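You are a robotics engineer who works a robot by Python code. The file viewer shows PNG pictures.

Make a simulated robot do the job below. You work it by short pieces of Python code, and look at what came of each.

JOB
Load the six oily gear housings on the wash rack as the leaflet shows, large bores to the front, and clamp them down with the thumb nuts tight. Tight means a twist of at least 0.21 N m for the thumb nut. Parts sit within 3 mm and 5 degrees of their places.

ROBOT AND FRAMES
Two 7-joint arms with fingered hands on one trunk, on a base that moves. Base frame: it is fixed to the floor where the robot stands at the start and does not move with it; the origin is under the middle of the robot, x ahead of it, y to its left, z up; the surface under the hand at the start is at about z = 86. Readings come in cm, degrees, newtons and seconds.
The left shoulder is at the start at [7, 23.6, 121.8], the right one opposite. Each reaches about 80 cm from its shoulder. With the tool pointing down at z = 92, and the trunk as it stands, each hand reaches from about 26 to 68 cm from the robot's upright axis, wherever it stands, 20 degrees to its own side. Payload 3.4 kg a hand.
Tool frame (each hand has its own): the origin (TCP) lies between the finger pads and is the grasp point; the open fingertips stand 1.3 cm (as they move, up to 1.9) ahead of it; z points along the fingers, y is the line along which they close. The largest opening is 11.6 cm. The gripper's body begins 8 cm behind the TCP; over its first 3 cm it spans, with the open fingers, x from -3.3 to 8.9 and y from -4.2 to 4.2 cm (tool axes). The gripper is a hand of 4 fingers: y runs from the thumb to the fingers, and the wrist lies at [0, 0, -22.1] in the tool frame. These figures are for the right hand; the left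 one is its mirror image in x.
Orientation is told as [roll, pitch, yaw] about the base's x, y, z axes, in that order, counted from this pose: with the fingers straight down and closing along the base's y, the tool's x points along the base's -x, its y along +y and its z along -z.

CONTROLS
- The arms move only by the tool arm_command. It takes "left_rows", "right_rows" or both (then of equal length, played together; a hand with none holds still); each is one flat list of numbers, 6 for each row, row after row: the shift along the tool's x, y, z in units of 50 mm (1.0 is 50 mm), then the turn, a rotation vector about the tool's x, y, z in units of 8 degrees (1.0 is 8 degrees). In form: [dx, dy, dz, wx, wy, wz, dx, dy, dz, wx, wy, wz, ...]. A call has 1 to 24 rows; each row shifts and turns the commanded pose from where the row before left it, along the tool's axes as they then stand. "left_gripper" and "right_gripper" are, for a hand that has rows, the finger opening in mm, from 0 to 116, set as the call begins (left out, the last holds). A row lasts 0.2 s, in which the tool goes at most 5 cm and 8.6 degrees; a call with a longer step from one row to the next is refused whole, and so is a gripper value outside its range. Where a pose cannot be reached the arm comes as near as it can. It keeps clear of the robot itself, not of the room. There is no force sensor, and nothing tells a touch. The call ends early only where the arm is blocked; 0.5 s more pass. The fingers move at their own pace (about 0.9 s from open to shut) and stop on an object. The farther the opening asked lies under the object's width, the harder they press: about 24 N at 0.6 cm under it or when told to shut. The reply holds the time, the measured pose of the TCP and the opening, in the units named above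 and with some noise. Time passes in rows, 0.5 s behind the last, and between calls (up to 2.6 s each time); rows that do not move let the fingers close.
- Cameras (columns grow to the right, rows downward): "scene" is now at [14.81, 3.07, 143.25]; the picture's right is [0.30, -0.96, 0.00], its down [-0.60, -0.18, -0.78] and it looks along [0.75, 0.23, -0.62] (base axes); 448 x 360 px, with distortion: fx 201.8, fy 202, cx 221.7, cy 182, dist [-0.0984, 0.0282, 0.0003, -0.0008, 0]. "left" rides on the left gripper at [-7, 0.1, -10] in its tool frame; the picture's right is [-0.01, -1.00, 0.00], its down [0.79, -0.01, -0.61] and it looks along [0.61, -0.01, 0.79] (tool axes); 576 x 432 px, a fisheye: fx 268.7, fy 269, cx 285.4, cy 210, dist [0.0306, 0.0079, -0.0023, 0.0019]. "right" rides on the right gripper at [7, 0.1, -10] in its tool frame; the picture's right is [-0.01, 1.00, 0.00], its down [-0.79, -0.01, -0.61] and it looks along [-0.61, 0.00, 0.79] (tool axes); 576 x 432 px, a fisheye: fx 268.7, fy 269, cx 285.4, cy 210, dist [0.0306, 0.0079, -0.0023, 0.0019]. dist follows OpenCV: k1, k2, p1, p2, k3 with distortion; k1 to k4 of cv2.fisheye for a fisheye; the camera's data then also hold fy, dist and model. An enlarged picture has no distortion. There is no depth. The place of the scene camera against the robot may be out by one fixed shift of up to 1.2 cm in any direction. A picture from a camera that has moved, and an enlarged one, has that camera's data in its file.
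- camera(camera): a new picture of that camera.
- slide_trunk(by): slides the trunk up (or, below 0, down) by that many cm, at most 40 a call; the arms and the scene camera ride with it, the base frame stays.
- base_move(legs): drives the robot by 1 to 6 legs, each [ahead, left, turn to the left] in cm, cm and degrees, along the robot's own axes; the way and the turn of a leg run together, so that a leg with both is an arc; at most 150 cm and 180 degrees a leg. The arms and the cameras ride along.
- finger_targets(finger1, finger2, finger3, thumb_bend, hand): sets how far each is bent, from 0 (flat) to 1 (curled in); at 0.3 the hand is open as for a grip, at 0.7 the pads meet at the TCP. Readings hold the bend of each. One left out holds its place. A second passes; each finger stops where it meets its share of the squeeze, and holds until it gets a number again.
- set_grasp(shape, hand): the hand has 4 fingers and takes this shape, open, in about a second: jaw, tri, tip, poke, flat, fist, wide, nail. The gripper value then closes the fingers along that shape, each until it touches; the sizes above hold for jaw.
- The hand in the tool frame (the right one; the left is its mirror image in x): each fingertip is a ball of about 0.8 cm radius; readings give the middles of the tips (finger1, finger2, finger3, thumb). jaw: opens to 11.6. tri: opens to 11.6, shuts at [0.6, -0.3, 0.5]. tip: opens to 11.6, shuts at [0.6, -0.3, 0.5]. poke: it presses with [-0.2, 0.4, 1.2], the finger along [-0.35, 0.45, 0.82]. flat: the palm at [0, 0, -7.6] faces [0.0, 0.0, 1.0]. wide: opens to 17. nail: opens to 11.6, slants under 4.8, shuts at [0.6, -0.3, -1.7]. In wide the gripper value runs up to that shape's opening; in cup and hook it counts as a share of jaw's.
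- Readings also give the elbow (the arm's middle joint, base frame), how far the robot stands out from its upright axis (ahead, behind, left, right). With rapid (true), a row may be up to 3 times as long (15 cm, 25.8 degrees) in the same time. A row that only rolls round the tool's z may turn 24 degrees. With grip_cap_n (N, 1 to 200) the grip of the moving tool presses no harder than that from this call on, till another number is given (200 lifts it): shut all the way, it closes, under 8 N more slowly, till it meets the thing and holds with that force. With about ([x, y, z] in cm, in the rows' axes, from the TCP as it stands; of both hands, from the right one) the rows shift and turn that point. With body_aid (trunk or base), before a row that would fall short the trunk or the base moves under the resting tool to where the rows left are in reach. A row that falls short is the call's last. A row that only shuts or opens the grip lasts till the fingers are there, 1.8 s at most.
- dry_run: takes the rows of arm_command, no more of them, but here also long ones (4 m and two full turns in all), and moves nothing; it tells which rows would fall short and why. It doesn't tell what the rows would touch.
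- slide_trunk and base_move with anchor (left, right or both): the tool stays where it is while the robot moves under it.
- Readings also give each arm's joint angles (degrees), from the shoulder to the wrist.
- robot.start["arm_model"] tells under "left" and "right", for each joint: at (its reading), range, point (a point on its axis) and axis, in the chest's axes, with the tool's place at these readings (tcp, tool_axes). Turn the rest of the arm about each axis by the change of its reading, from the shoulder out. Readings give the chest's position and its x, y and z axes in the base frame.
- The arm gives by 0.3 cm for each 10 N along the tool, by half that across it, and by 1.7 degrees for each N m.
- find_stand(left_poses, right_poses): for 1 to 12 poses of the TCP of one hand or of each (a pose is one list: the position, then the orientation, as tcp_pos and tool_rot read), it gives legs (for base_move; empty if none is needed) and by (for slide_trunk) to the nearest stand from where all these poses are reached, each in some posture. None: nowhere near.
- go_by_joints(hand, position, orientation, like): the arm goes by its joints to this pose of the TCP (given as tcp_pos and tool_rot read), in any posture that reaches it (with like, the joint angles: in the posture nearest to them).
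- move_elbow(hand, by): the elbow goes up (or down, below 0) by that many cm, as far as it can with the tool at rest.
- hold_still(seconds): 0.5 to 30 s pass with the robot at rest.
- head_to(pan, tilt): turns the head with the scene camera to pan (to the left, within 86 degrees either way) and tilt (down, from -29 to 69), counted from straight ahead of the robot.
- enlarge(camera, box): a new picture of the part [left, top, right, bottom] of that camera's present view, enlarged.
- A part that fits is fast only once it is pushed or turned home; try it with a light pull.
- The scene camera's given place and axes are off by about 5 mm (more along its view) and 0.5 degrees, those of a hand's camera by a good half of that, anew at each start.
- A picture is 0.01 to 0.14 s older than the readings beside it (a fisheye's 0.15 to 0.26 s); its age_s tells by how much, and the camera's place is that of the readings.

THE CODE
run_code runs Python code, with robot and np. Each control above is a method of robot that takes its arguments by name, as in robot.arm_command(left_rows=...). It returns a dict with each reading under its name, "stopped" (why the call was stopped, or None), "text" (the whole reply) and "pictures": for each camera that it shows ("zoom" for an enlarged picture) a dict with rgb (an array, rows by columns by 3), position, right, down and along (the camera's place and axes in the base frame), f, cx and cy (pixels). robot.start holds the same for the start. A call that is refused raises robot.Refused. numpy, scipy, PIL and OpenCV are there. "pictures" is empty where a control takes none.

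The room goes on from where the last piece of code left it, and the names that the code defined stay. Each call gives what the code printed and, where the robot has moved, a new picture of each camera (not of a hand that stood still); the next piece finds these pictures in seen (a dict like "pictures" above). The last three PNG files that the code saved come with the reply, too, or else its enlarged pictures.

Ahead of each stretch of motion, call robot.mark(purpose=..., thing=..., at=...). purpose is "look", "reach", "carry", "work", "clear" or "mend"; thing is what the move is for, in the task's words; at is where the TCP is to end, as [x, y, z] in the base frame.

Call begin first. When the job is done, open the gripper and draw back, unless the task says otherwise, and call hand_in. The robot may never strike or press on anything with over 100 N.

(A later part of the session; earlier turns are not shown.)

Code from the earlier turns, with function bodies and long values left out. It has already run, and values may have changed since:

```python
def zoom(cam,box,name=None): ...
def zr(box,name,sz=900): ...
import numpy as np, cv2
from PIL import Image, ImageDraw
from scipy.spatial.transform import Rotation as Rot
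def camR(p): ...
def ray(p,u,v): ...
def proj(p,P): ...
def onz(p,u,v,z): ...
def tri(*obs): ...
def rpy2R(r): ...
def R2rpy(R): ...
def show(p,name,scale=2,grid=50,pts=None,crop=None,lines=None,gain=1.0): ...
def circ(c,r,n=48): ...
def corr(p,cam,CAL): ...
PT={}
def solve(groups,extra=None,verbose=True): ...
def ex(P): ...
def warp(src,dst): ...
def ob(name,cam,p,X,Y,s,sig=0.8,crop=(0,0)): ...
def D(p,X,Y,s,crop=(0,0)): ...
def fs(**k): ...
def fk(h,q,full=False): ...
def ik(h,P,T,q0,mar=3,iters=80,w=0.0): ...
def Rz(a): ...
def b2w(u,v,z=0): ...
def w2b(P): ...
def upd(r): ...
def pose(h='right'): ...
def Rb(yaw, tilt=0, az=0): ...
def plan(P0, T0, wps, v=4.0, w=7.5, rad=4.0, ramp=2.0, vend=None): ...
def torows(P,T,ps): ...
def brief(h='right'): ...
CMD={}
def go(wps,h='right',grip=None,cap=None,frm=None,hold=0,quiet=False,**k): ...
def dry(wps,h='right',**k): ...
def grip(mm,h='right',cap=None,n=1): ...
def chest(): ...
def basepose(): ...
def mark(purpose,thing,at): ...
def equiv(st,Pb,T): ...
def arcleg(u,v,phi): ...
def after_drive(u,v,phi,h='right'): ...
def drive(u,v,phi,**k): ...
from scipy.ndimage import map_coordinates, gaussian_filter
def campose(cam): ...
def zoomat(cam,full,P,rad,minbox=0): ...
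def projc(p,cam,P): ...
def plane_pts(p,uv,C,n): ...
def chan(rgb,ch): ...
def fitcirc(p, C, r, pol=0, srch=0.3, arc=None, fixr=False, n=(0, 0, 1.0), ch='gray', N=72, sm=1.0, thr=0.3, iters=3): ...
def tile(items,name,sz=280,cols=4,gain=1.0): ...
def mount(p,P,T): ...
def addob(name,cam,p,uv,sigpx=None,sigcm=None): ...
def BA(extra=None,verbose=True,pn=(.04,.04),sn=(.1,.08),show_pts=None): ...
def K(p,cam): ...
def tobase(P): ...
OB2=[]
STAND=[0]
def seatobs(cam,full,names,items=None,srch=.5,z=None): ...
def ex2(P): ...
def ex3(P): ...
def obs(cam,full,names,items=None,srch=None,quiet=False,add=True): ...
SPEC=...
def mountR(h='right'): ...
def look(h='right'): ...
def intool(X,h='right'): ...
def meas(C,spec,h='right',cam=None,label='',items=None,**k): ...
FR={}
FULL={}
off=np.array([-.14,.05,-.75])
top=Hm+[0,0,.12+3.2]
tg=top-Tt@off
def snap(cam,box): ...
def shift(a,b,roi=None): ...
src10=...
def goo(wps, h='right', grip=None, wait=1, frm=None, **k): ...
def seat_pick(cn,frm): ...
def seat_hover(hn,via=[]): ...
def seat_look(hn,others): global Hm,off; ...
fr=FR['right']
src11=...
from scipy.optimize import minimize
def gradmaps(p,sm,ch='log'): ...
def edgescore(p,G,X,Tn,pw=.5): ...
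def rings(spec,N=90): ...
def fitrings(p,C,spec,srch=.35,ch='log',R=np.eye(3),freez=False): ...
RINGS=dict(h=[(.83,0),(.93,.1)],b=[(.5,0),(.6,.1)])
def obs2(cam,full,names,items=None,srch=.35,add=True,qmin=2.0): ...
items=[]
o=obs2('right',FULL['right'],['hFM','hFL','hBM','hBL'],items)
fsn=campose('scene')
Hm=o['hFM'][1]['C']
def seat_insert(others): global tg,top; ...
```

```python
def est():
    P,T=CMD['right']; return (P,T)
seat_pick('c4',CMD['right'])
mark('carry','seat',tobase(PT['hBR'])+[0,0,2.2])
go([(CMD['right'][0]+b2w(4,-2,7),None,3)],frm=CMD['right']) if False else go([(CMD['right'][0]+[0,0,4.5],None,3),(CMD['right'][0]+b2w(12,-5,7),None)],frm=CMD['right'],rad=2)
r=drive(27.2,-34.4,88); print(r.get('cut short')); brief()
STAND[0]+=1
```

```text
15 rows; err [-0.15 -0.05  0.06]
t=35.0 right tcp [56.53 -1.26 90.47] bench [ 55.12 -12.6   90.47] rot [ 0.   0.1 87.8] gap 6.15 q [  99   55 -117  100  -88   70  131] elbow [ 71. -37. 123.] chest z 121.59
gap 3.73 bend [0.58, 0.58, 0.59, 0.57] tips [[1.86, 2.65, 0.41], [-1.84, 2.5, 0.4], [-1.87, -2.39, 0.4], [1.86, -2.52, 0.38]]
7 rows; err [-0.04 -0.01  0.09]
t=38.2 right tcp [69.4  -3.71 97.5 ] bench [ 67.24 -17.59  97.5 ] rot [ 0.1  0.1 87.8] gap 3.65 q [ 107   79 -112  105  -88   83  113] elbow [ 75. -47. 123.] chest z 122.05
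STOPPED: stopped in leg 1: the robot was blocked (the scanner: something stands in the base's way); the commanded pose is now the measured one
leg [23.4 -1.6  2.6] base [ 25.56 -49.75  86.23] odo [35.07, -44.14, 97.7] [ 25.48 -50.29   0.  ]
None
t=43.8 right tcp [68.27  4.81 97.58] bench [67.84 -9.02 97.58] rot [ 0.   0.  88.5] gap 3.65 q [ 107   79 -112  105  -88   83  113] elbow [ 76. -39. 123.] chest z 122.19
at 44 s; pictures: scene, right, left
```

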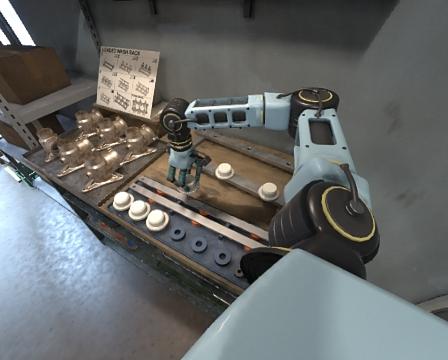

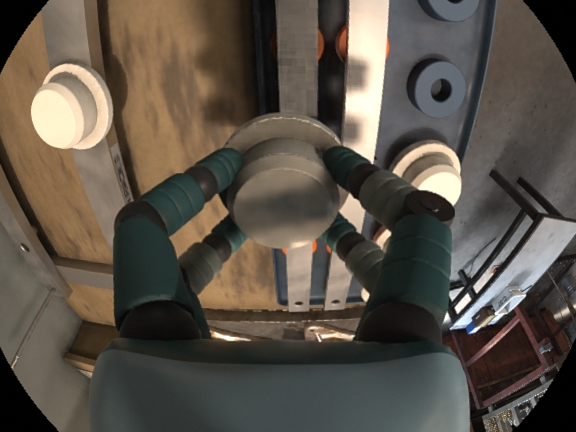

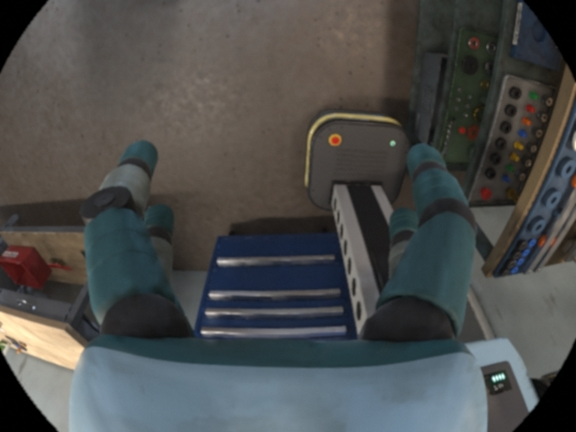

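```python
STAND[0]-=1
mark('carry','seat',tobase(PT['hBR'])+[0,0,2.2])
r=drive(25.2,-34.2,87.5); print(r.get('cut short')); brief(); STAND[0]+=1
CMD['right']=pose()
Hh=tobase(PT['hBR'])
dry([(Hh+b2w(0,4,7),Rb(88)),(Hh+b2w(0,0,2.4),Rb(88))])
Hh=tobase(PT['hBM'])
dry([(Hh+b2w(0,4,7),Rb(88)),(Hh+b2w(0,0,2.4),Rb(88))])
r=dry([(Hh+b2w(0,0,7),Rb(88)),(Hh+b2w(0,0,2.4),Rb(88))])
```

```text
leg [15.5  1.2  1.3] base [ 25.06 -34.28  87.59] odo [31.47, -28.88, 99.2] [ 25.02 -34.62   0.  ]
None
t=46.3 right tcp [63.72 20.67 97.55] bench [66.57  7.44 97.55] rot [ 0.   0.  89.9] gap 3.65 q [ 106   79 -112  105  -88   83  113] elbow [ 76. -22. 123.] chest z 122.06
17 rows: every row is in reach
right fingertips at the last pose, as now bent (base frame): [[104.2, -15.1, 91.3], [103.6, -11.3, 91.3], [108.5, -10.5, 91.3], [109.2, -14.2, 91.3]]
14 rows: every row is in reach
right fingertips at the last pose, as now bent (base frame): [[102.3, 3.3, 91.4], [101.8, 7.1, 91.4], [106.6, 7.9, 91.4], [107.3, 4.2, 91.4]]
14 rows: every row is in reach
right fingertips at the last pose, as now bent (base frame): [[102.3, 3.3, 91.3], [101.8, 7.1, 91.3], [106.6, 7.9, 91.3], [107.4, 4.2, 91.3]]
at 46 s; pictures: scene, right, left
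```

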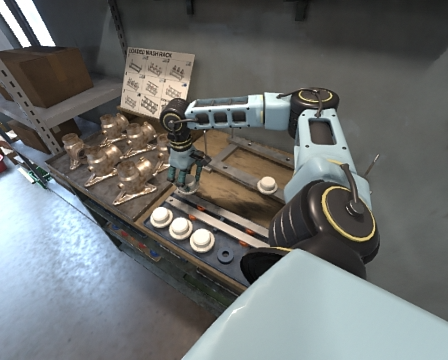

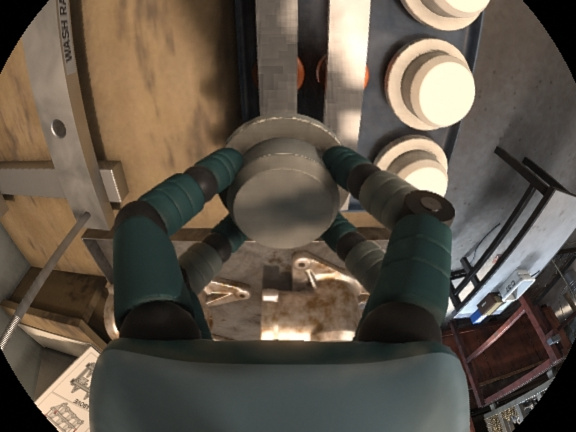

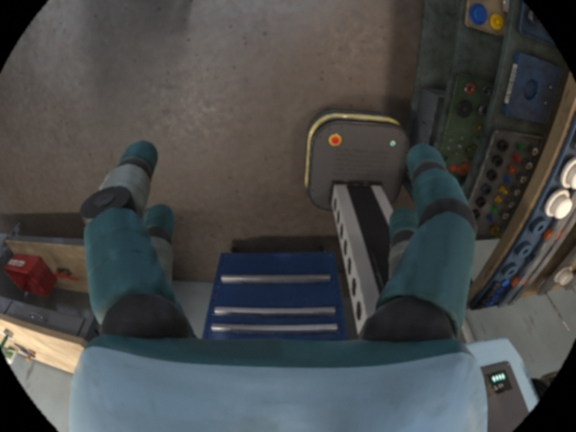

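```python
fr=look(); items=[]
o=obs2('right',fr,['hFL'],items); o=obs('right',fr,['c2','c3'],items)
fsn=campose('scene'); FULL['scene']=fsn
o=obs('scene',fsn,['c1','c2','c3','cFR'],items); o=obs2('scene',fsn,['hFL','hBL','hBM','hBR','b1L'],items)
tile(items,'z2.png',200,6)
def seat_look(hn,others,seats=[]):
    global off,Hm
    fr=look(); items=[]; o=obs2('right',fr,[hn]+others,items); Hm=o[hn][1]['C']; obs('right',fr,seats,items)
    P,T=FR['right']; f=meas(P+T@[-.13,.05,-.75],SPEC['c'],label='held',items=items,pol=0,srch=.2); off=intool(f['C']); print('in tool',off,intool(f['Cr']),'cmd drift',P-CMD['right'][0])
    tile(items,'z1.png',280)
Hh=tobase(PT['hBR']); mark('carry','seat',Hh+[0,0,2.2])
CMD['right']=((pose()[0]+FR['right'][0])/2,CMD['right'][1])
go([(b2w(78,-5,98.5),None),(Hh+b2w(-7,8,9.1),Rb(88)),(Hh+b2w(0,4,7),Rb(88))],frm=CMD['right'])
PT['cFM']=PT['hFM']+[0,0,3.17]
seat_look('hBR',['hBM'],['cFR','cFM'])
```

```text
right hFL ok  [-0.11 -0.07  0.  ] score 2.59 q 4.65
right c2 ok  [0.12 0.01 0.  ] 2.237 0.011 0.93
c3 out of view
scene c1 ok  [-0.01 -0.    0.  ] 2.257 0.007 0.94
scene c2 ok  [-0.01 -0.01  0.  ] 2.26 0.007 0.92
scene c3 ok  [ 0.   -0.01  0.  ] 2.262 0.008 0.9
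scene cFR REJ [-0.27  0.26  0.  ] 2.41 0.019 0.25
scene hFL ok  [-0.03 -0.02  0.  ] score 2.76 q 2.84
scene hBL ok  [-0.04 -0.04  0.  ] score 2.85 q 2.50
scene hBM ok  [-0.07 -0.02  0.  ] score 2.82 q 2.81
scene hBR REJ [0.36 0.34 0.  ] score 0.67 q 1.79
scene b1L ok  [-0.04 -0.03  0.  ] score 2.74 q 3.71
15 rows; err [-0.06  0.13  0.13]
t=50.8 right tcp [105.75  -8.68  96.51] bench [101.84 -29.77  96.51] rot [-0.1  0.  88.2] gap 3.65 q [ 106  122  -97   60 -101   91   28] elbow [ 73. -41. 118.] chest z 122.08
right hBR ok  [-0.05  0.01  0.  ] score 1.70 q 3.43
right hBM ok  [-0.06  0.1   0.  ] score 2.93 q 4.27
right cFR ok  [-0.42  0.    0.  ] 2.314 0.01 0.96
right cFM ok  [-0.27  0.2   0.  ] 2.242 0.007 0.56
held C [105.75  -8.59  97.17] by radius [105.74  -8.55  97.13] r 2.250 rms 0.006 frac 0.83
in tool [-0.13  0.05 -0.75] [-0.16  0.04 -0.71] cmd drift [0.01 0.11 0.04]
at 51 s; pictures: scene, right, z2.png, z1.png
```

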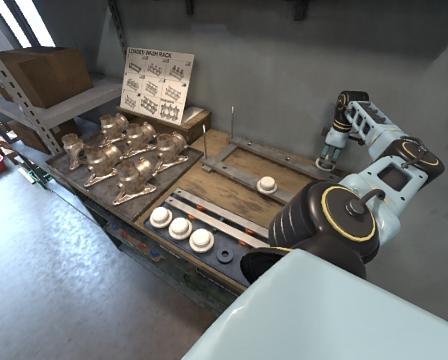

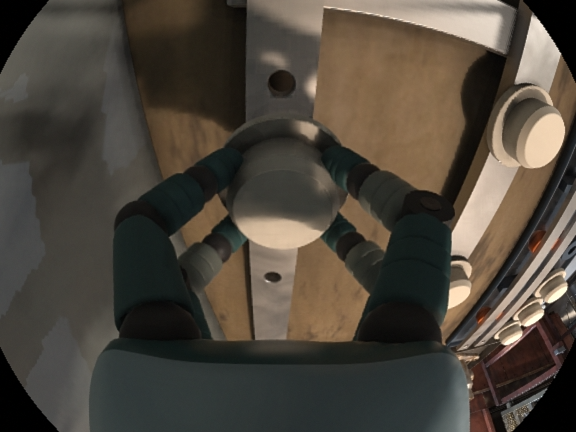

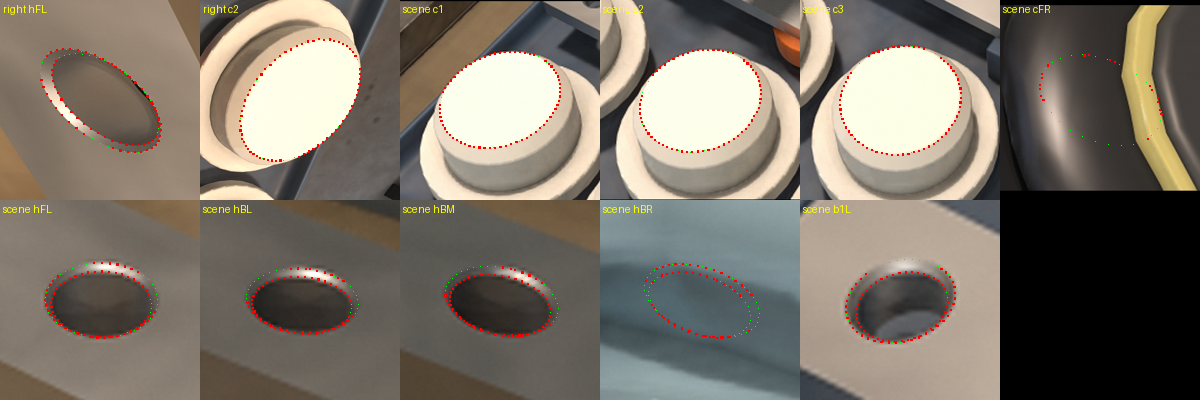

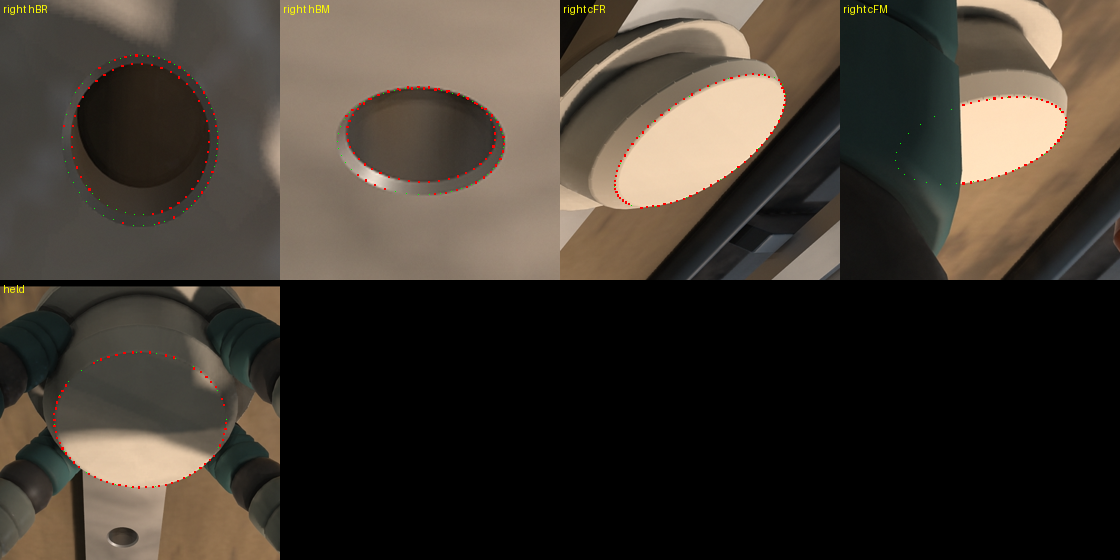

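```python
seat_insert(['hBM'])
```

```text
8 rows; err [-0.24 -0.16  0.1 ]
t=53.1 right tcp [106.39 -13.    91.63] bench [101.6  -34.13  91.63] rot [-0.2 -0.1 88.2] gap 3.66 q [ 111  126 -104   56 -101   86   22] elbow [ 72. -42. 117.] chest z 122.06
right hBM ok  [-0.04  0.41  0.  ] score 2.46 q 5.38
held C [106.57 -12.58  92.68] by radius [106.57 -12.57  92.67] r 2.258 rms 0.003 frac 0.81
in tool [-0.16  0.02 -0.75] [-0.17  0.02 -0.74] vs top [0.01 0.15 0.15]
at 53 s; pictures: scene, right, z1.png
```

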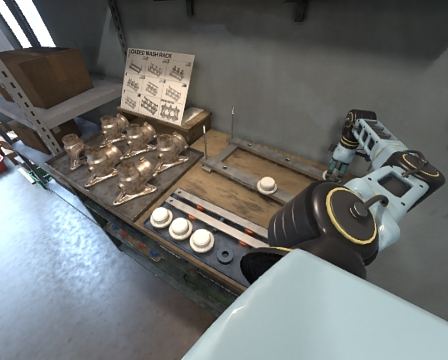

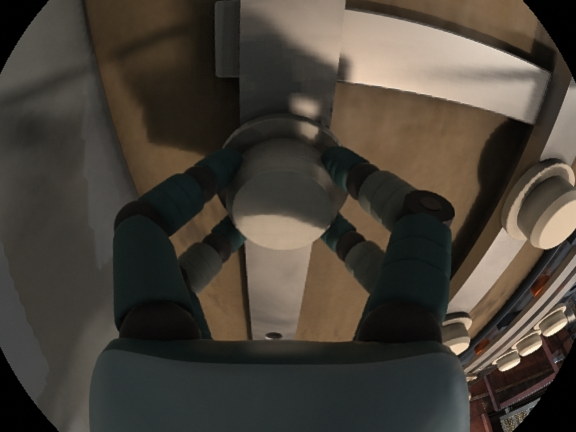

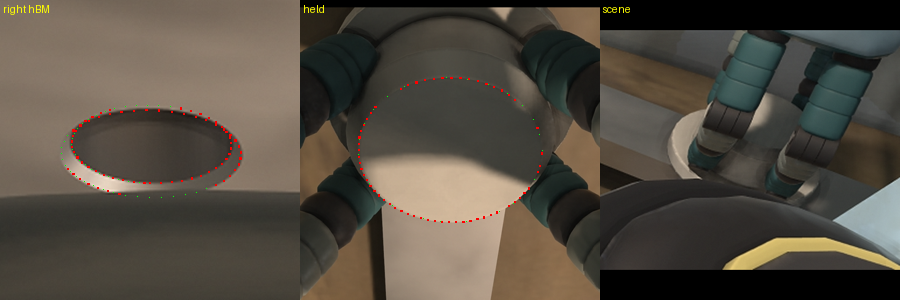

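```python
def ex4(P):
    r=ex3(P)
    for k in ('FR','FM','FL','BR','BM','BL'):
        if 'c'+k in P: r+=list((P['c'+k][:2]-P['h'+k][:2])/.03)+[(P['c'+k][2]-P['h'+k][2]-3.2)/.15]
    return r
BA(ex4,pn=(.1,.07),sn=(.03,.02),show_pts=['c3','hBM','hFL','hBL','cFR','cFM'])
seat_pick('c3',CMD['right'])
Hh=tobase(PT['hBM'])
seat_hover('hBM',via=[(b2w(72,-8,98.5),None),(Hh+b2w(-7,4,9.1),Rb(88))])
PT['cBR']=PT['hBR']+[0,0,3.2]
seat_look('hBM',['hBL','hFL'],['cFM'])
```

```text
cost 24.8 n 131 right [ 0.16 -0.14 -0.4  -0.01 -0.09  0.15] +- [0.09 0.13 0.17 0.07 0.08 0.07]
stands {0: [-0.0, 0.0, -0.0], 1: [0.0, -0.0, 0.0], 2: [-0.0, -0.0, 0.0]}
pose noise rms [0.05 0.05 0.04 0.02 0.01 0.02] last [ 0.02 -0.12  0.06  0.03  0.01 -0.  ]
c3 [55.16  6.52 91.2 ] bench [55.34 -4.71 91.2 ] +- [0.08 0.08 0.2 ]
hBM [104.68   5.68  89.4 ] bench [103.68 -15.48  89.4 ] +- [0.1  0.1  0.21]
hFL [83.36 22.08 89.39] bench [86.1   4.87 89.39] +- [0.09 0.09 0.21]
hBL [102.77  24.09  89.4 ] bench [105.52   2.93  89.4 ] +- [0.11 0.1  0.21]
cFR [ 87.18 -14.72  92.62] bench [ 82.44 -31.95  92.62] +- [0.09 0.09 0.21]
cFM [85.25  3.67 92.65] bench [ 84.25 -13.54  92.65] +- [0.09 0.09 0.21]
22 rows; err [-0.22  0.01 -0.03]
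t=59.2 right tcp [54.94  6.53 90.37] bench [55.13 -4.65 90.37] rot [-0.1  0.  88.2] gap 6.19 q [  97   86 -119  138 -107   75  144] elbow [ 76. -25. 122.] chest z 122.24
gap 3.62 bend [0.58, 0.58, 0.58, 0.57] tips [[1.9, 2.55, 0.39], [-1.9, 2.5, 0.35], [-1.91, -2.44, 0.32], [1.9, -2.55, 0.4]]
17 rows; err [-0.22 -0.07  0.02]
t=65.3 right tcp [103.66   9.53  96.42] bench [103.46 -11.51  96.42] rot [-0.1  0.1 88.2] gap 3.61 q [ 100   87 -114   32  -78   83   34] elbow [ 76. -26. 122.] chest z 122.07
right hBM ok  [-0.   -0.03  0.  ] score 2.12 q 3.98
right hBL ok  [ 0.03 -0.11  0.  ] score 3.02 q 4.29
right hFL REJ [ 0.2  -0.04  0.  ] score 0.40 q 1.64
right cFM ok  [ 0.09 -0.03  0.  ] 2.26 0.01 0.96
held C [103.65   9.87  97.07] by radius [103.66   9.84  97.1 ] r 2.267 rms 0.009 frac 0.92
in tool [-0.27  0.06 -0.75] [-0.25  0.06 -0.78] cmd drift [-0.12  0.01 -0.08]
at 65 s; pictures: scene, right, z1.png
```

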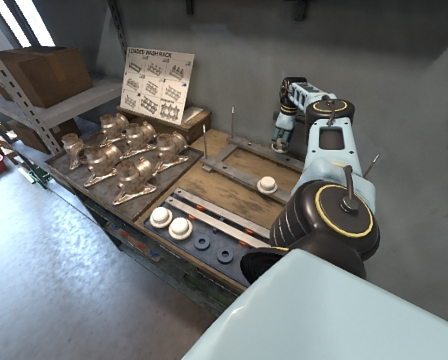

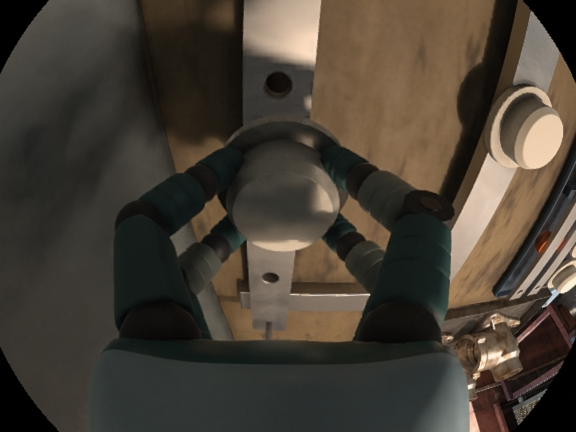

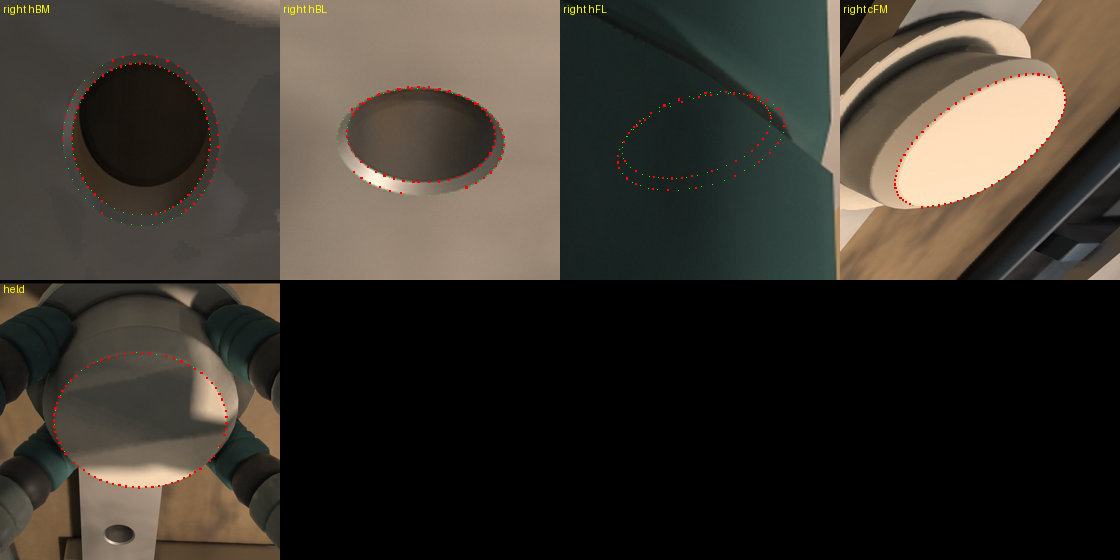

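```python
off=np.array([-.21,.06,-.82])
seat_insert(['hBL'])
```

```text
8 rows; err [-0.18  0.05  0.29]
t=67.3 right tcp [104.59   5.51  91.77] bench [103.56 -15.63  91.77] rot [-0.2  0.1 88.2] gap 3.61 q [  95   92 -120   37  -70   75   31] elbow [ 77. -28. 120.] chest z 122.02
right hBL ok  [ 0.02 -0.    0.  ] score 2.13 q 2.99
held C [104.63   5.74  92.54] by radius [104.63   5.73  92.56] r 2.265 rms 0.005 frac 0.89
in tool [-0.23  0.04 -0.82] [-0.22  0.05 -0.84] vs top [-0.05  0.09 -0.01]
at 67 s; pictures: scene, right, z1.png
```

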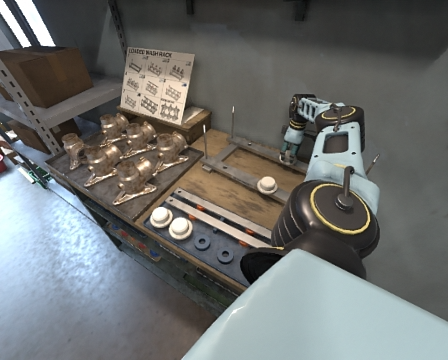

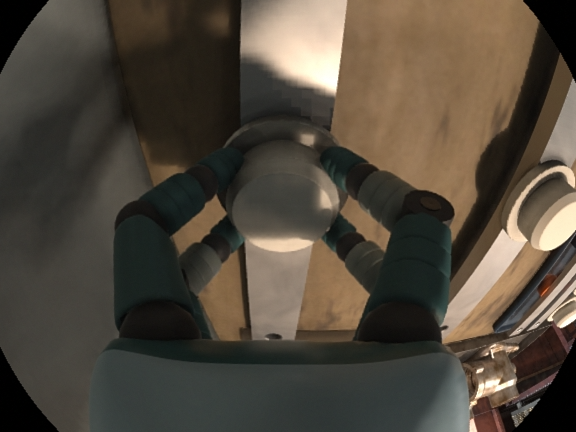

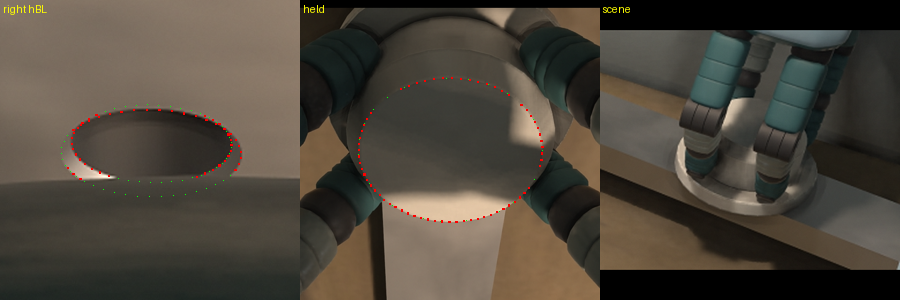

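```python
def seat_hover(hn,via=[],dv=3.3):
    Hh=tobase(PT[hn]); P,T=CMD['right']; mark('carry','seat',Hh+[0,0,2.2])
    go([(P+[0,0,6.5],None,3)]+via+[(Hh+b2w(0,dv,7),Rb(88))],frm=CMD['right'],rad=3)
P,T=CMD['right']
seat_pick('c2',(P+[-.12,.04,0],T))
seat_hover('hFL')
PT['cBM']=PT['hBM']+[0,0,3.2]
seat_look('hFL',['hBL'],['c1'])
```

```text
21 rows; err [-0.04 -0.1   0.15]
t=73.7 right tcp [53.57 14.17 90.55] bench [55.33  3.11 90.55] rot [ 0.   0.1 88.1] gap 6.24 q [  94   73 -112  121  -99   73  139] elbow [ 75. -19. 122.] chest z 122.33
gap 3.64 bend [0.58, 0.58, 0.59, 0.58] tips [[1.93, 2.44, 0.41], [-1.9, 2.58, 0.41], [-1.87, -2.52, 0.37], [1.88, -2.32, 0.38]]
12 rows; err [-0.   -0.16  0.11]
t=77.8 right tcp [82.7  25.15 96.5 ] bench [86.07  8.01 96.5 ] rot [ 0.1  0.1 88.1] gap 3.59 q [  92   76 -100   64  -86   83   76] elbow [ 75. -20. 122.] chest z 122.29
right hFL ok  [0.1  0.11 0.  ] score 1.70 q 3.01
right hBL ok  [0.28 0.11 0.  ] score 2.00 q 5.95
right c1 ok  [0.07 0.09 0.  ] 2.29 0.007 0.57
held C [82.72 25.45 97.23] by radius [82.71 25.52 97.15] r 2.240 rms 0.009 frac 0.78
in tool [-0.2   0.07 -0.75] [-0.27  0.07 -0.67] cmd drift [ 0.12 -0.05  0.09]
at 78 s; pictures: scene, right, z1.png
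```

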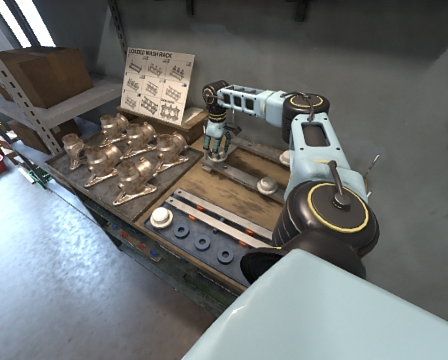

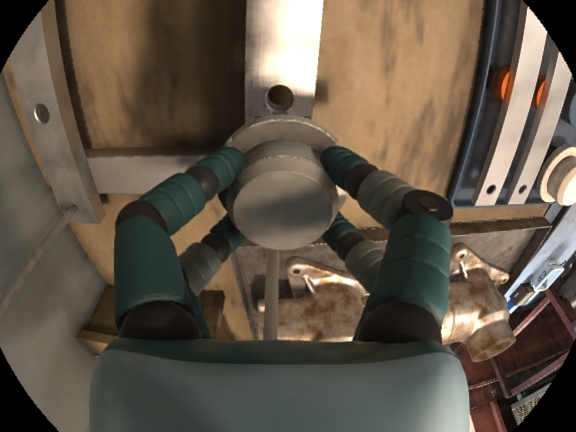

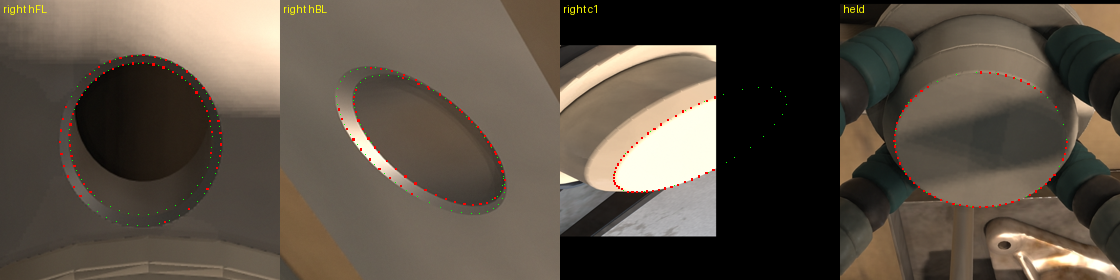

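```python
OB2[:]=OB2[:-1] if OB2[-1][0]=='c1' else OB2
HV={}
HV['r1A']=('right',zoomat('right',FULL['right'],b2w(63,28,92),9)); HV['r1F']=('right',zoomat('right',FULL['right'],b2w(84,27,90),7))
fsn=campose('scene'); FULL['scene']=fsn
HC=dict(A=(61.8,30.5),B=(61.8,49.8),C=(62.6,68.9),D=(82,69),E=(82,50),F=(82,30.5))
for k,(u,v) in HC.items(): HV['s2'+k]=('scene',zoomat('scene',fsn,b2w(u,v,91),10.5))
seat_insert(['hBL'])
im=Image.new('RGB',(448*3,358*2))
for i,k in enumerate('DEFCBA'): im.paste(Image.fromarray(HV['s2'+k][1]['rgb']),(448*(i%3),358*(i//3)))
im.save('z2.png')
```

```text
7 rows; err [-0.07 -0.01  0.33]
t=79.6 right tcp [83.49 21.99 91.87] bench [86.21  4.75 91.87] rot [ 0.  -0.2 88.1] gap 3.58 q [  87   82 -102   70  -85   75   77] elbow [ 76. -24. 121.] chest z 122.3
right hBL ok  [0.14 0.15 0.  ] score 2.38 q 4.99
held C [83.44 22.36 92.59] by radius [83.44 22.36 92.59] r 2.259 rms 0.003 frac 0.86
in tool [-0.21  0.07 -0.75] [-0.22  0.07 -0.75] vs top [-0.03  0.17  0.06]
at 80 s; pictures: scene, right, z1.png, z2.png
```

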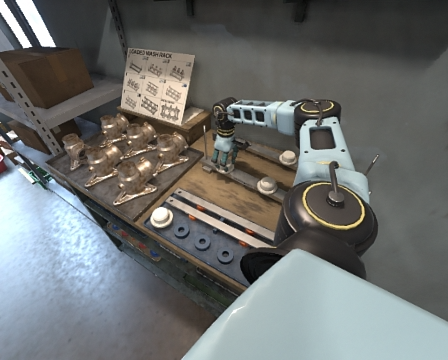

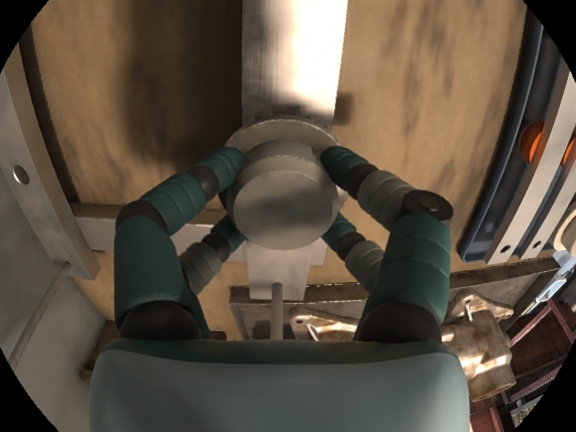

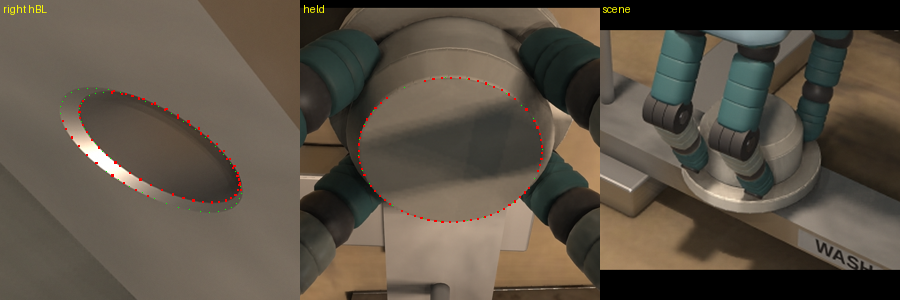

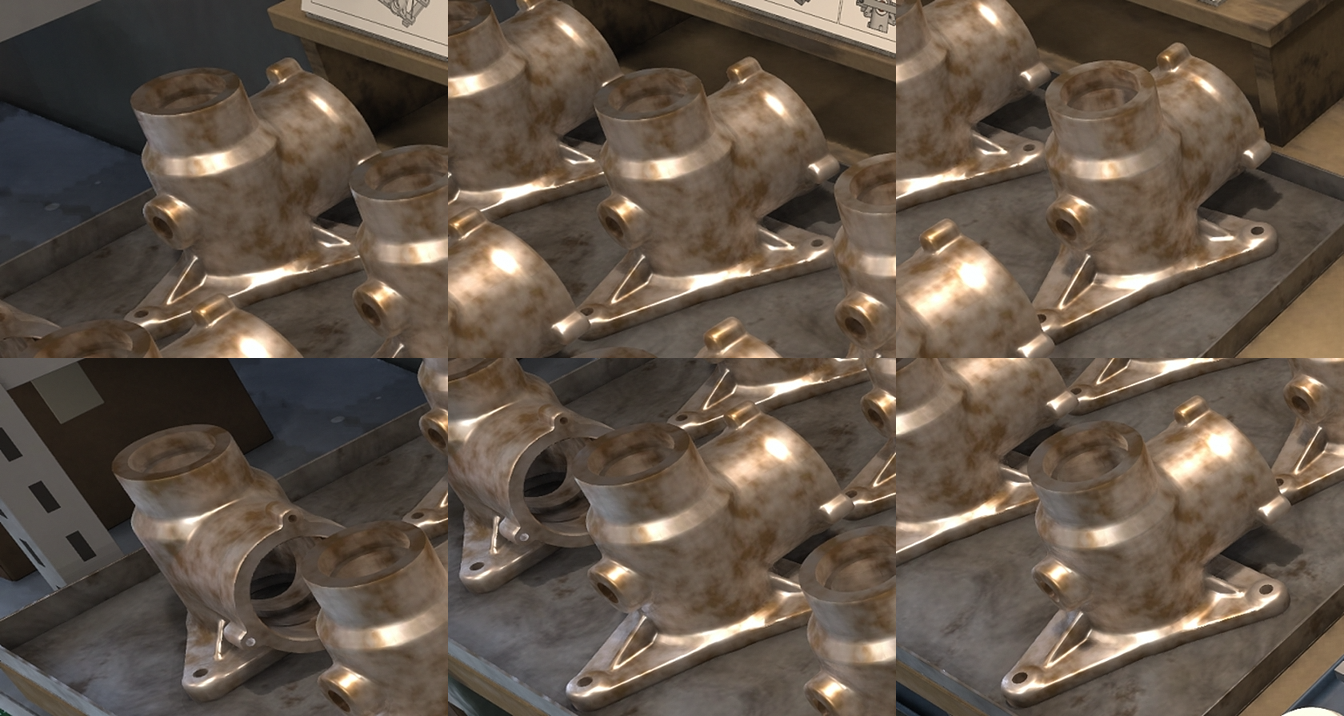

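```python
seat_pick('c1',CMD['right'])
fr=look(); HV['r2A']=('right',zoomat('right',fr,b2w(62,29,92),10))
mark('carry','seat',tobase(PT['hBL'])+[0,0,2.2])
go([(CMD['right'][0]+[0,0,5],None,3),(b2w(74,-22,98.6),None)],frm=CMD['right'],rad=3)
r=drive(25.2,-6,88); print(r.get('cut short')); brief(); STAND[0]+=1
```

```text
16 rows; err [-0.15 -0.24 -0.05]
t=84.1 right tcp [51.91 21.78 90.36] bench [55.23 10.9  90.36] rot [-0.2 -0.1 88.1] gap 6.14 q [  84   60 -100  102  -96   76  132] elbow [ 72. -13. 120.] chest z 122.65
gap 3.61 bend [0.58, 0.58, 0.58, 0.57] tips [[1.91, 2.49, 0.42], [-1.86, 2.6, 0.52], [-1.93, -2.55, 0.48], [1.8, -2.47, 0.35]]
13 rows; err [-0.08 -0.22 -0.07]
t=90.3 right tcp [76.83 -6.89 98.53] bench [ 73.88 -22.2   98.53] rot [ 0.1  0.1 87.9] gap 3.61 q [ -57   27   78  139 -107  114   75] elbow [ 63. -48. 109.] chest z 122.35
leg [28.5  0.9  0.4] base [25.32 -5.8  87.84] odo [25.71, -0.92, 99.7] [25.   -6.07  0.  ]
None
t=93.3 right tcp [71.19 21.57 98.65] bench [74.07  6.81 98.65] rot [ 0.1  0.2 88.1] gap 3.63 q [ -57   27   78  139 -107  114   75] elbow [ 63. -20. 109.] chest z 122.39
at 93 s; pictures: scene, right, left, 283_zoom.png
```

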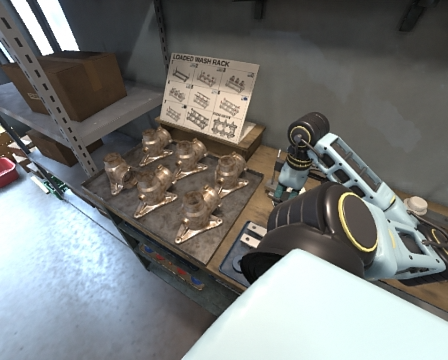

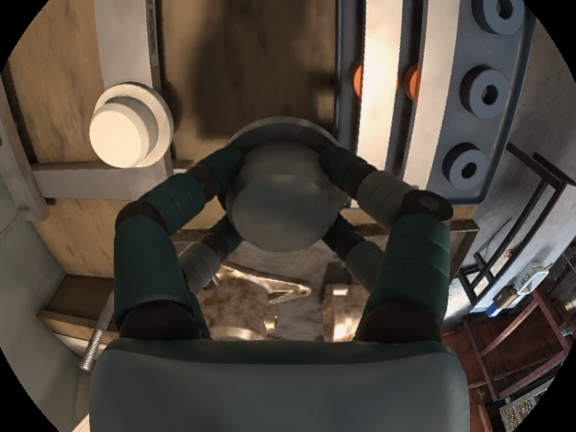

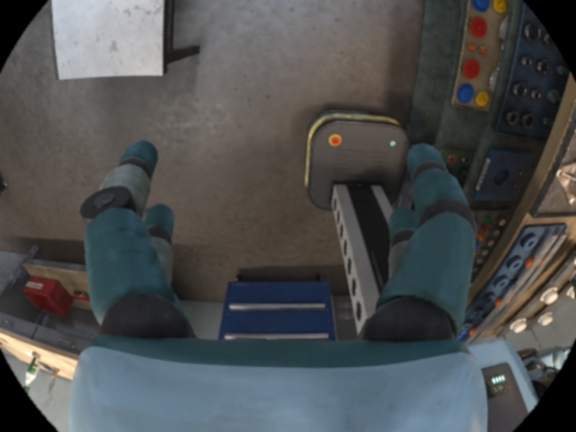

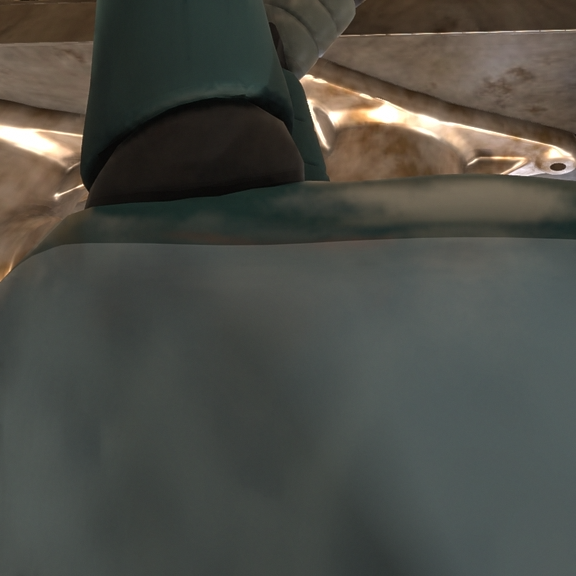

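```python
fr=look(); fsn=campose('scene'); FULL['scene']=fsn
for k,(u,v) in HC.items(): HV['s3'+k]=('scene',zoomat('scene',fsn,b2w(u,v,91),10.5))
items=[]; PT['cFL']=PT['hFL']+[0,0,3.2]; obs('right',fr,['cFL'],items)
for nm in ('tFL','tBL'):
    HV['r3'+nm]=('right',zoomat('right',fr,tobase(PT[nm])-[0,0,1],2.5)); HV['s3'+nm]=('scene',zoomat('scene',fsn,tobase(PT[nm])-[0,0,1],2.5))
    items+=[(HV['r3'+nm][1],None,nm),(HV['s3'+nm][1],None,nm)]
tile(items,'z2.png',260,5)
Hh=tobase(PT['hBL']); CMD['right']=((pose()[0]+FR['right'][0])/2,pose()[1])
wps=[(Hh+b2w(-7,3.3,9.1),Rb(88)),(Hh+b2w(0,3.3,7),Rb(88))]
r=dry(wps+[(Hh+b2w(0,0,2.2),Rb(88))])
```

```text
right cFL ok  [-0.    0.07  0.  ] 2.254 0.012 0.9
12 rows: every row is in reach
right fingertips at the last pose, as now bent (base frame): [[100.6, 21.8, 91.2], [99.9, 25.5, 91.2], [104.8, 26.3, 91.2], [105.4, 22.6, 91.2]]
at 93 s; pictures: scene, z2.png
```

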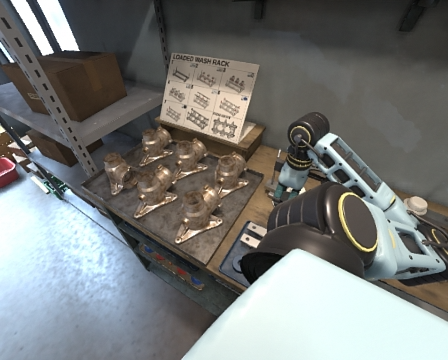

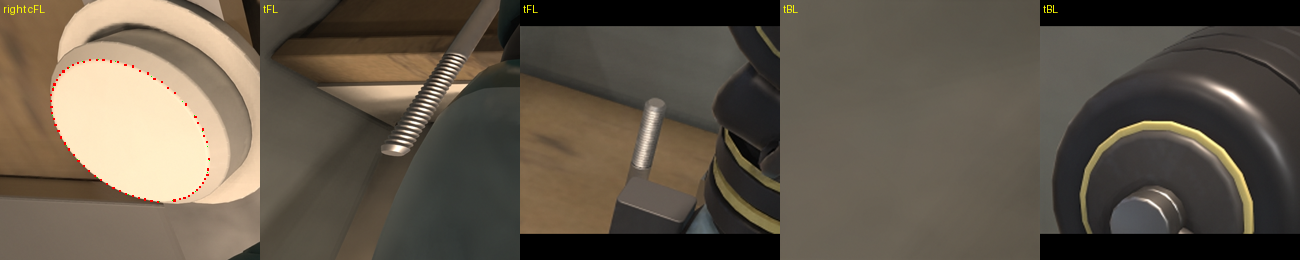

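```python
mark('carry','seat',Hh+[0,0,2.2])
go(wps,frm=CMD['right'],rad=3)
seat_look('hBL',[],['cFL'])
HV['r4wall']=('right',zoom('right',[0,60,200,380])); show(HV['r4wall'][1],'z2.png',2,gain=1.4)
```

```text
10 rows; err [-0.06 -0.13 -0.03]
t=96.9 right tcp [102.05  27.19  96.37] bench [105.43   6.11  96.37] rot [ 0.1 -0.1 88. ] gap 3.63 q [ -48   76   65   36 -109   92   24] elbow [ 76.  -3. 118.] chest z 122.2
right hBL ok  [0.02 0.06 0.  ] score 1.78 q 3.52
right cFL ok  [-0.17  0.11  0.  ] 2.28 0.016 0.96
held C [102.04  27.68  97.26] by radius [102.05  27.63  97.32] r 2.273 rms 0.007 frac 0.79
in tool [-0.35  0.03 -0.75] [-0.3   0.03 -0.81] cmd drift [0.02 0.01 0.11]
at 97 s; pictures: scene, right, z1.png, z2.png
```

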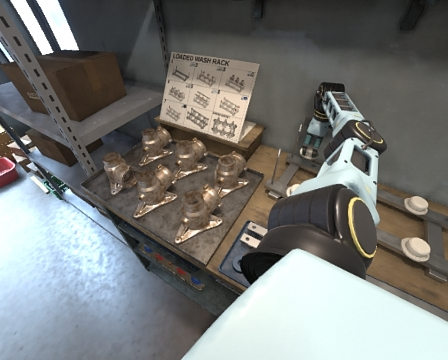

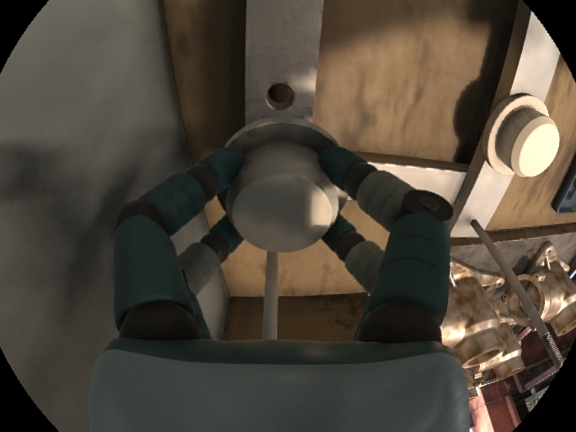

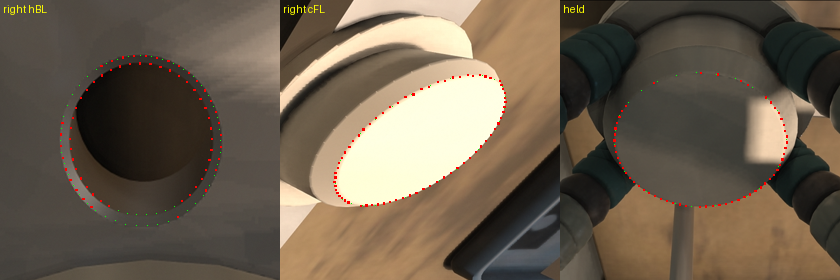

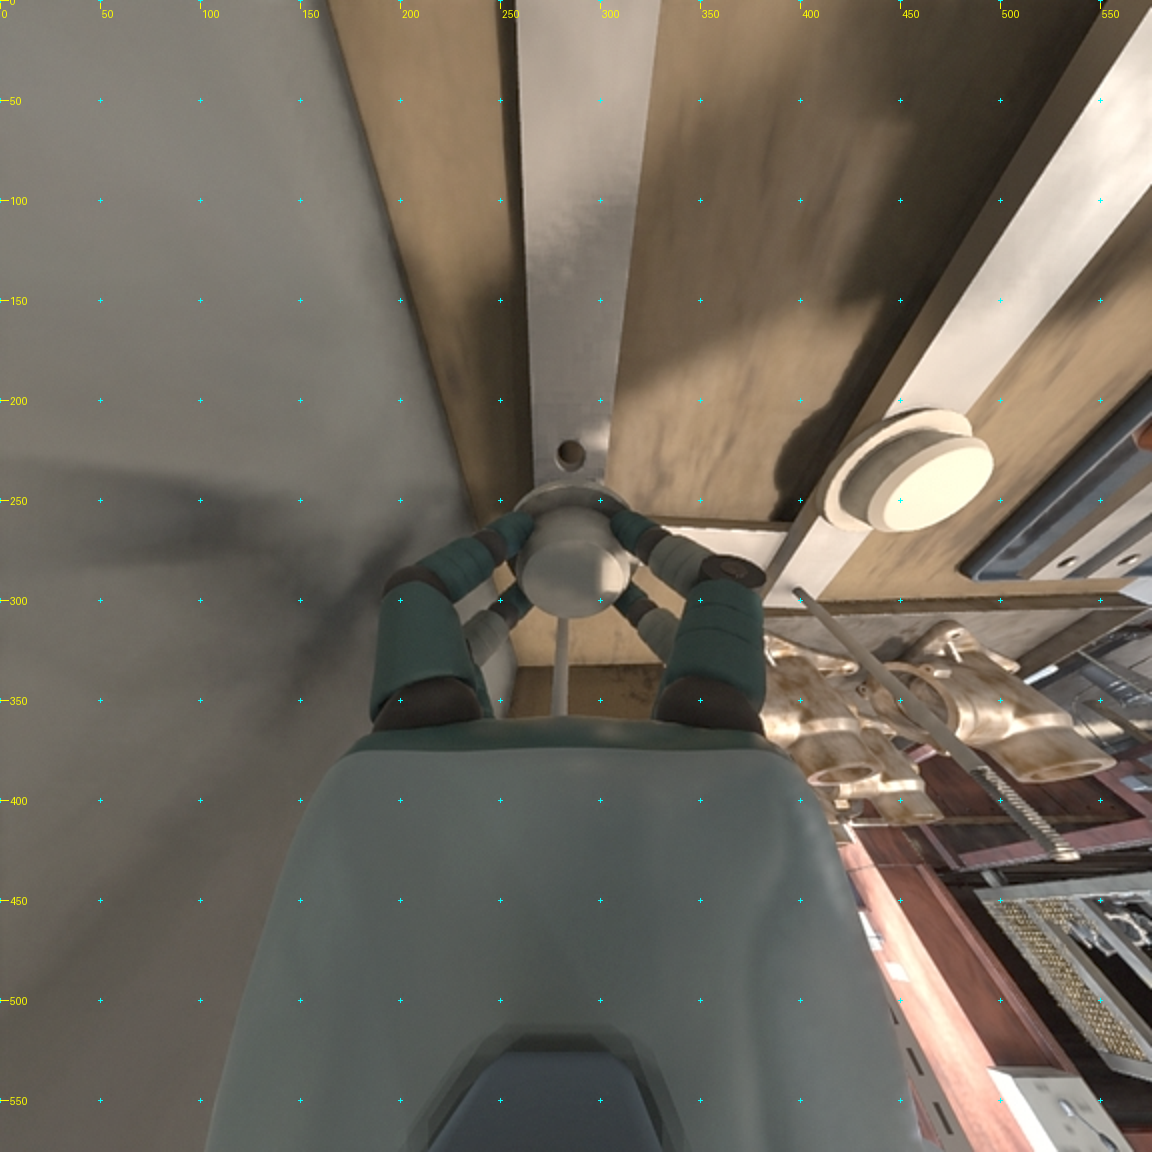

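```python
src12='''
def fitpose(views,X,Tn,P0,R0_,free=(0,1,2,3,4,5),steps=(.1,.1,.1,1.5,1.5,1.5),sms=(3,1.5),vis=None,prior=None):
    # views: list of corrected pinhole pictures; pose = P0+x[:3], rotation exp(x[3:]) @ R0_
    free=list(free); x=np.zeros(6)
    def mk(x): return P0+x[:3],Rot.from_rotvec(np.radians(x[3:])).as_matrix()@R0_
    for si,sm in enumerate(sms):
        Gs=[gradmaps(p,sm) for p in views]; P,R=mk(x)
        ms=[vis(p,P,R) if vis else np.ones(len(X),bool) for p in views]
        def cost(y):
            z=x.copy(); z[free]=y; P,R=mk(z)
            c=-np.mean([edgescore(p,G,X[m]@R.T+P,Tn[m]@R.T).mean() for p,G,m in zip(views,Gs,ms)])
            return c+(prior(P,R) if prior else 0)
        for rep in range(2):
            y0=x[free]; s=minimize(cost,y0,method='Nelder-Mead',options=dict(initial_simplex=np.vstack([y0,y0+np.diag(np.array(steps)[free]/(1+si)*(1-2*rep))]),xatol=.003,fatol=1e-4,maxfev=1500)); x[free]=s.x
    P,R=mk(x); out=[]
    for p,G,m in zip(views,Gs,ms):
        q=proj(p,X[m]@R.T+P); e=edgescore(p,G,X[m]@R.T+P,Tn[m]@R.T); out.append(dict(ring=q,pts=q[e>np.median(e)*.7][::2]))
    return P,R,-s.fun,out
'''
open('geo.py','a').write(src12); exec(src12)
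P,T=FR['right']; C=P+T@[-.3,.03,-.81]
z=zoomat('right',FULL['right'],C-[0,0,1],4.6); zc=K(z,'right')
X,Tn=rings([(2.26,0),(2.62,-.55,(130,230)),(3.58,-2.45,(135,225)),(3.6,-3.15,(150,210)),(2.6,-2.45,(140,220))],N=60)
az=np.degrees(np.arctan2(*(C-zc['position'])[1::-1]))
Pf,Rf,sc,out=fitpose([zc],X,Tn,C,Rz(az),free=(0,1,2,3,4))
print('top in tool',intool(Pf),'axis in tool',T.T@Rf[:,2],'peg tip in tool',intool(Pf+Rf@[0,0,-4.6]),sc)
tile([(z,out[0],'seat')],'z1.png',800,gain=1.5)
```

```text
top in tool [-0.28  0.04 -0.86] axis in tool [-0.02  0.   -1.  ] peg tip in tool [-0.18  0.04  3.74] 1.627281356311988
at 97 s; pictures: z1.png
```

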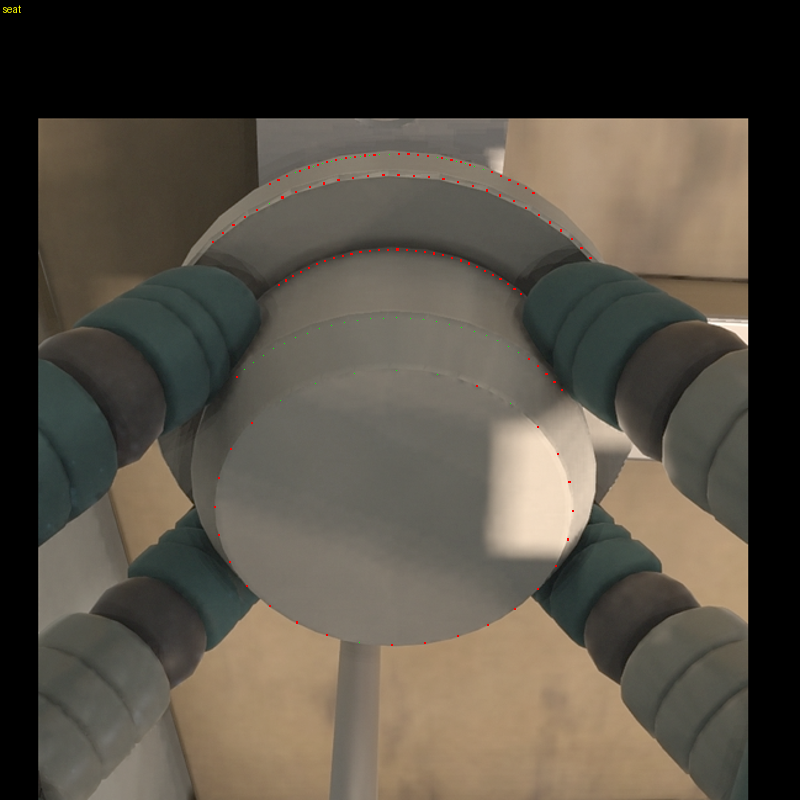

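```python
off=np.array([-.2,.04,-.86])
seat_insert([])
HV['r5wall']=('right',zoom('right',[0,60,200,380]))
h=K(HV['r4wall'][1],'right')
for X_,Y_ in ((330,2),(430,345),(478,525),(517,667)): print(w2b(onz(h,X_/2,Y_/2,86.1)))
```

```text
8 rows; err [-0.02 -0.15  0.32]
t=99.1 right tcp [102.85  23.81  91.76] bench [105.54   2.64  91.76] rot [-0.1  0.  88.3] gap 3.64 q [ -44   72   58   33 -107   86   19] elbow [ 76.  -4. 117.] chest z 122.12
held C [102.76  24.17  92.48] by radius [102.76  24.18  92.47] r 2.258 rms 0.005 frac 0.90
in tool [-0.29  0.04 -0.86] [-0.3   0.04 -0.85] vs top [-0.04  0.03 -0.07]
[113.54 -12.26  86.1 ]
[113.45  -2.67  86.1 ]
[113.72   8.89  86.1 ]
[114.05  29.29  86.1 ]
at 99 s; pictures: scene, right, z1.png
```

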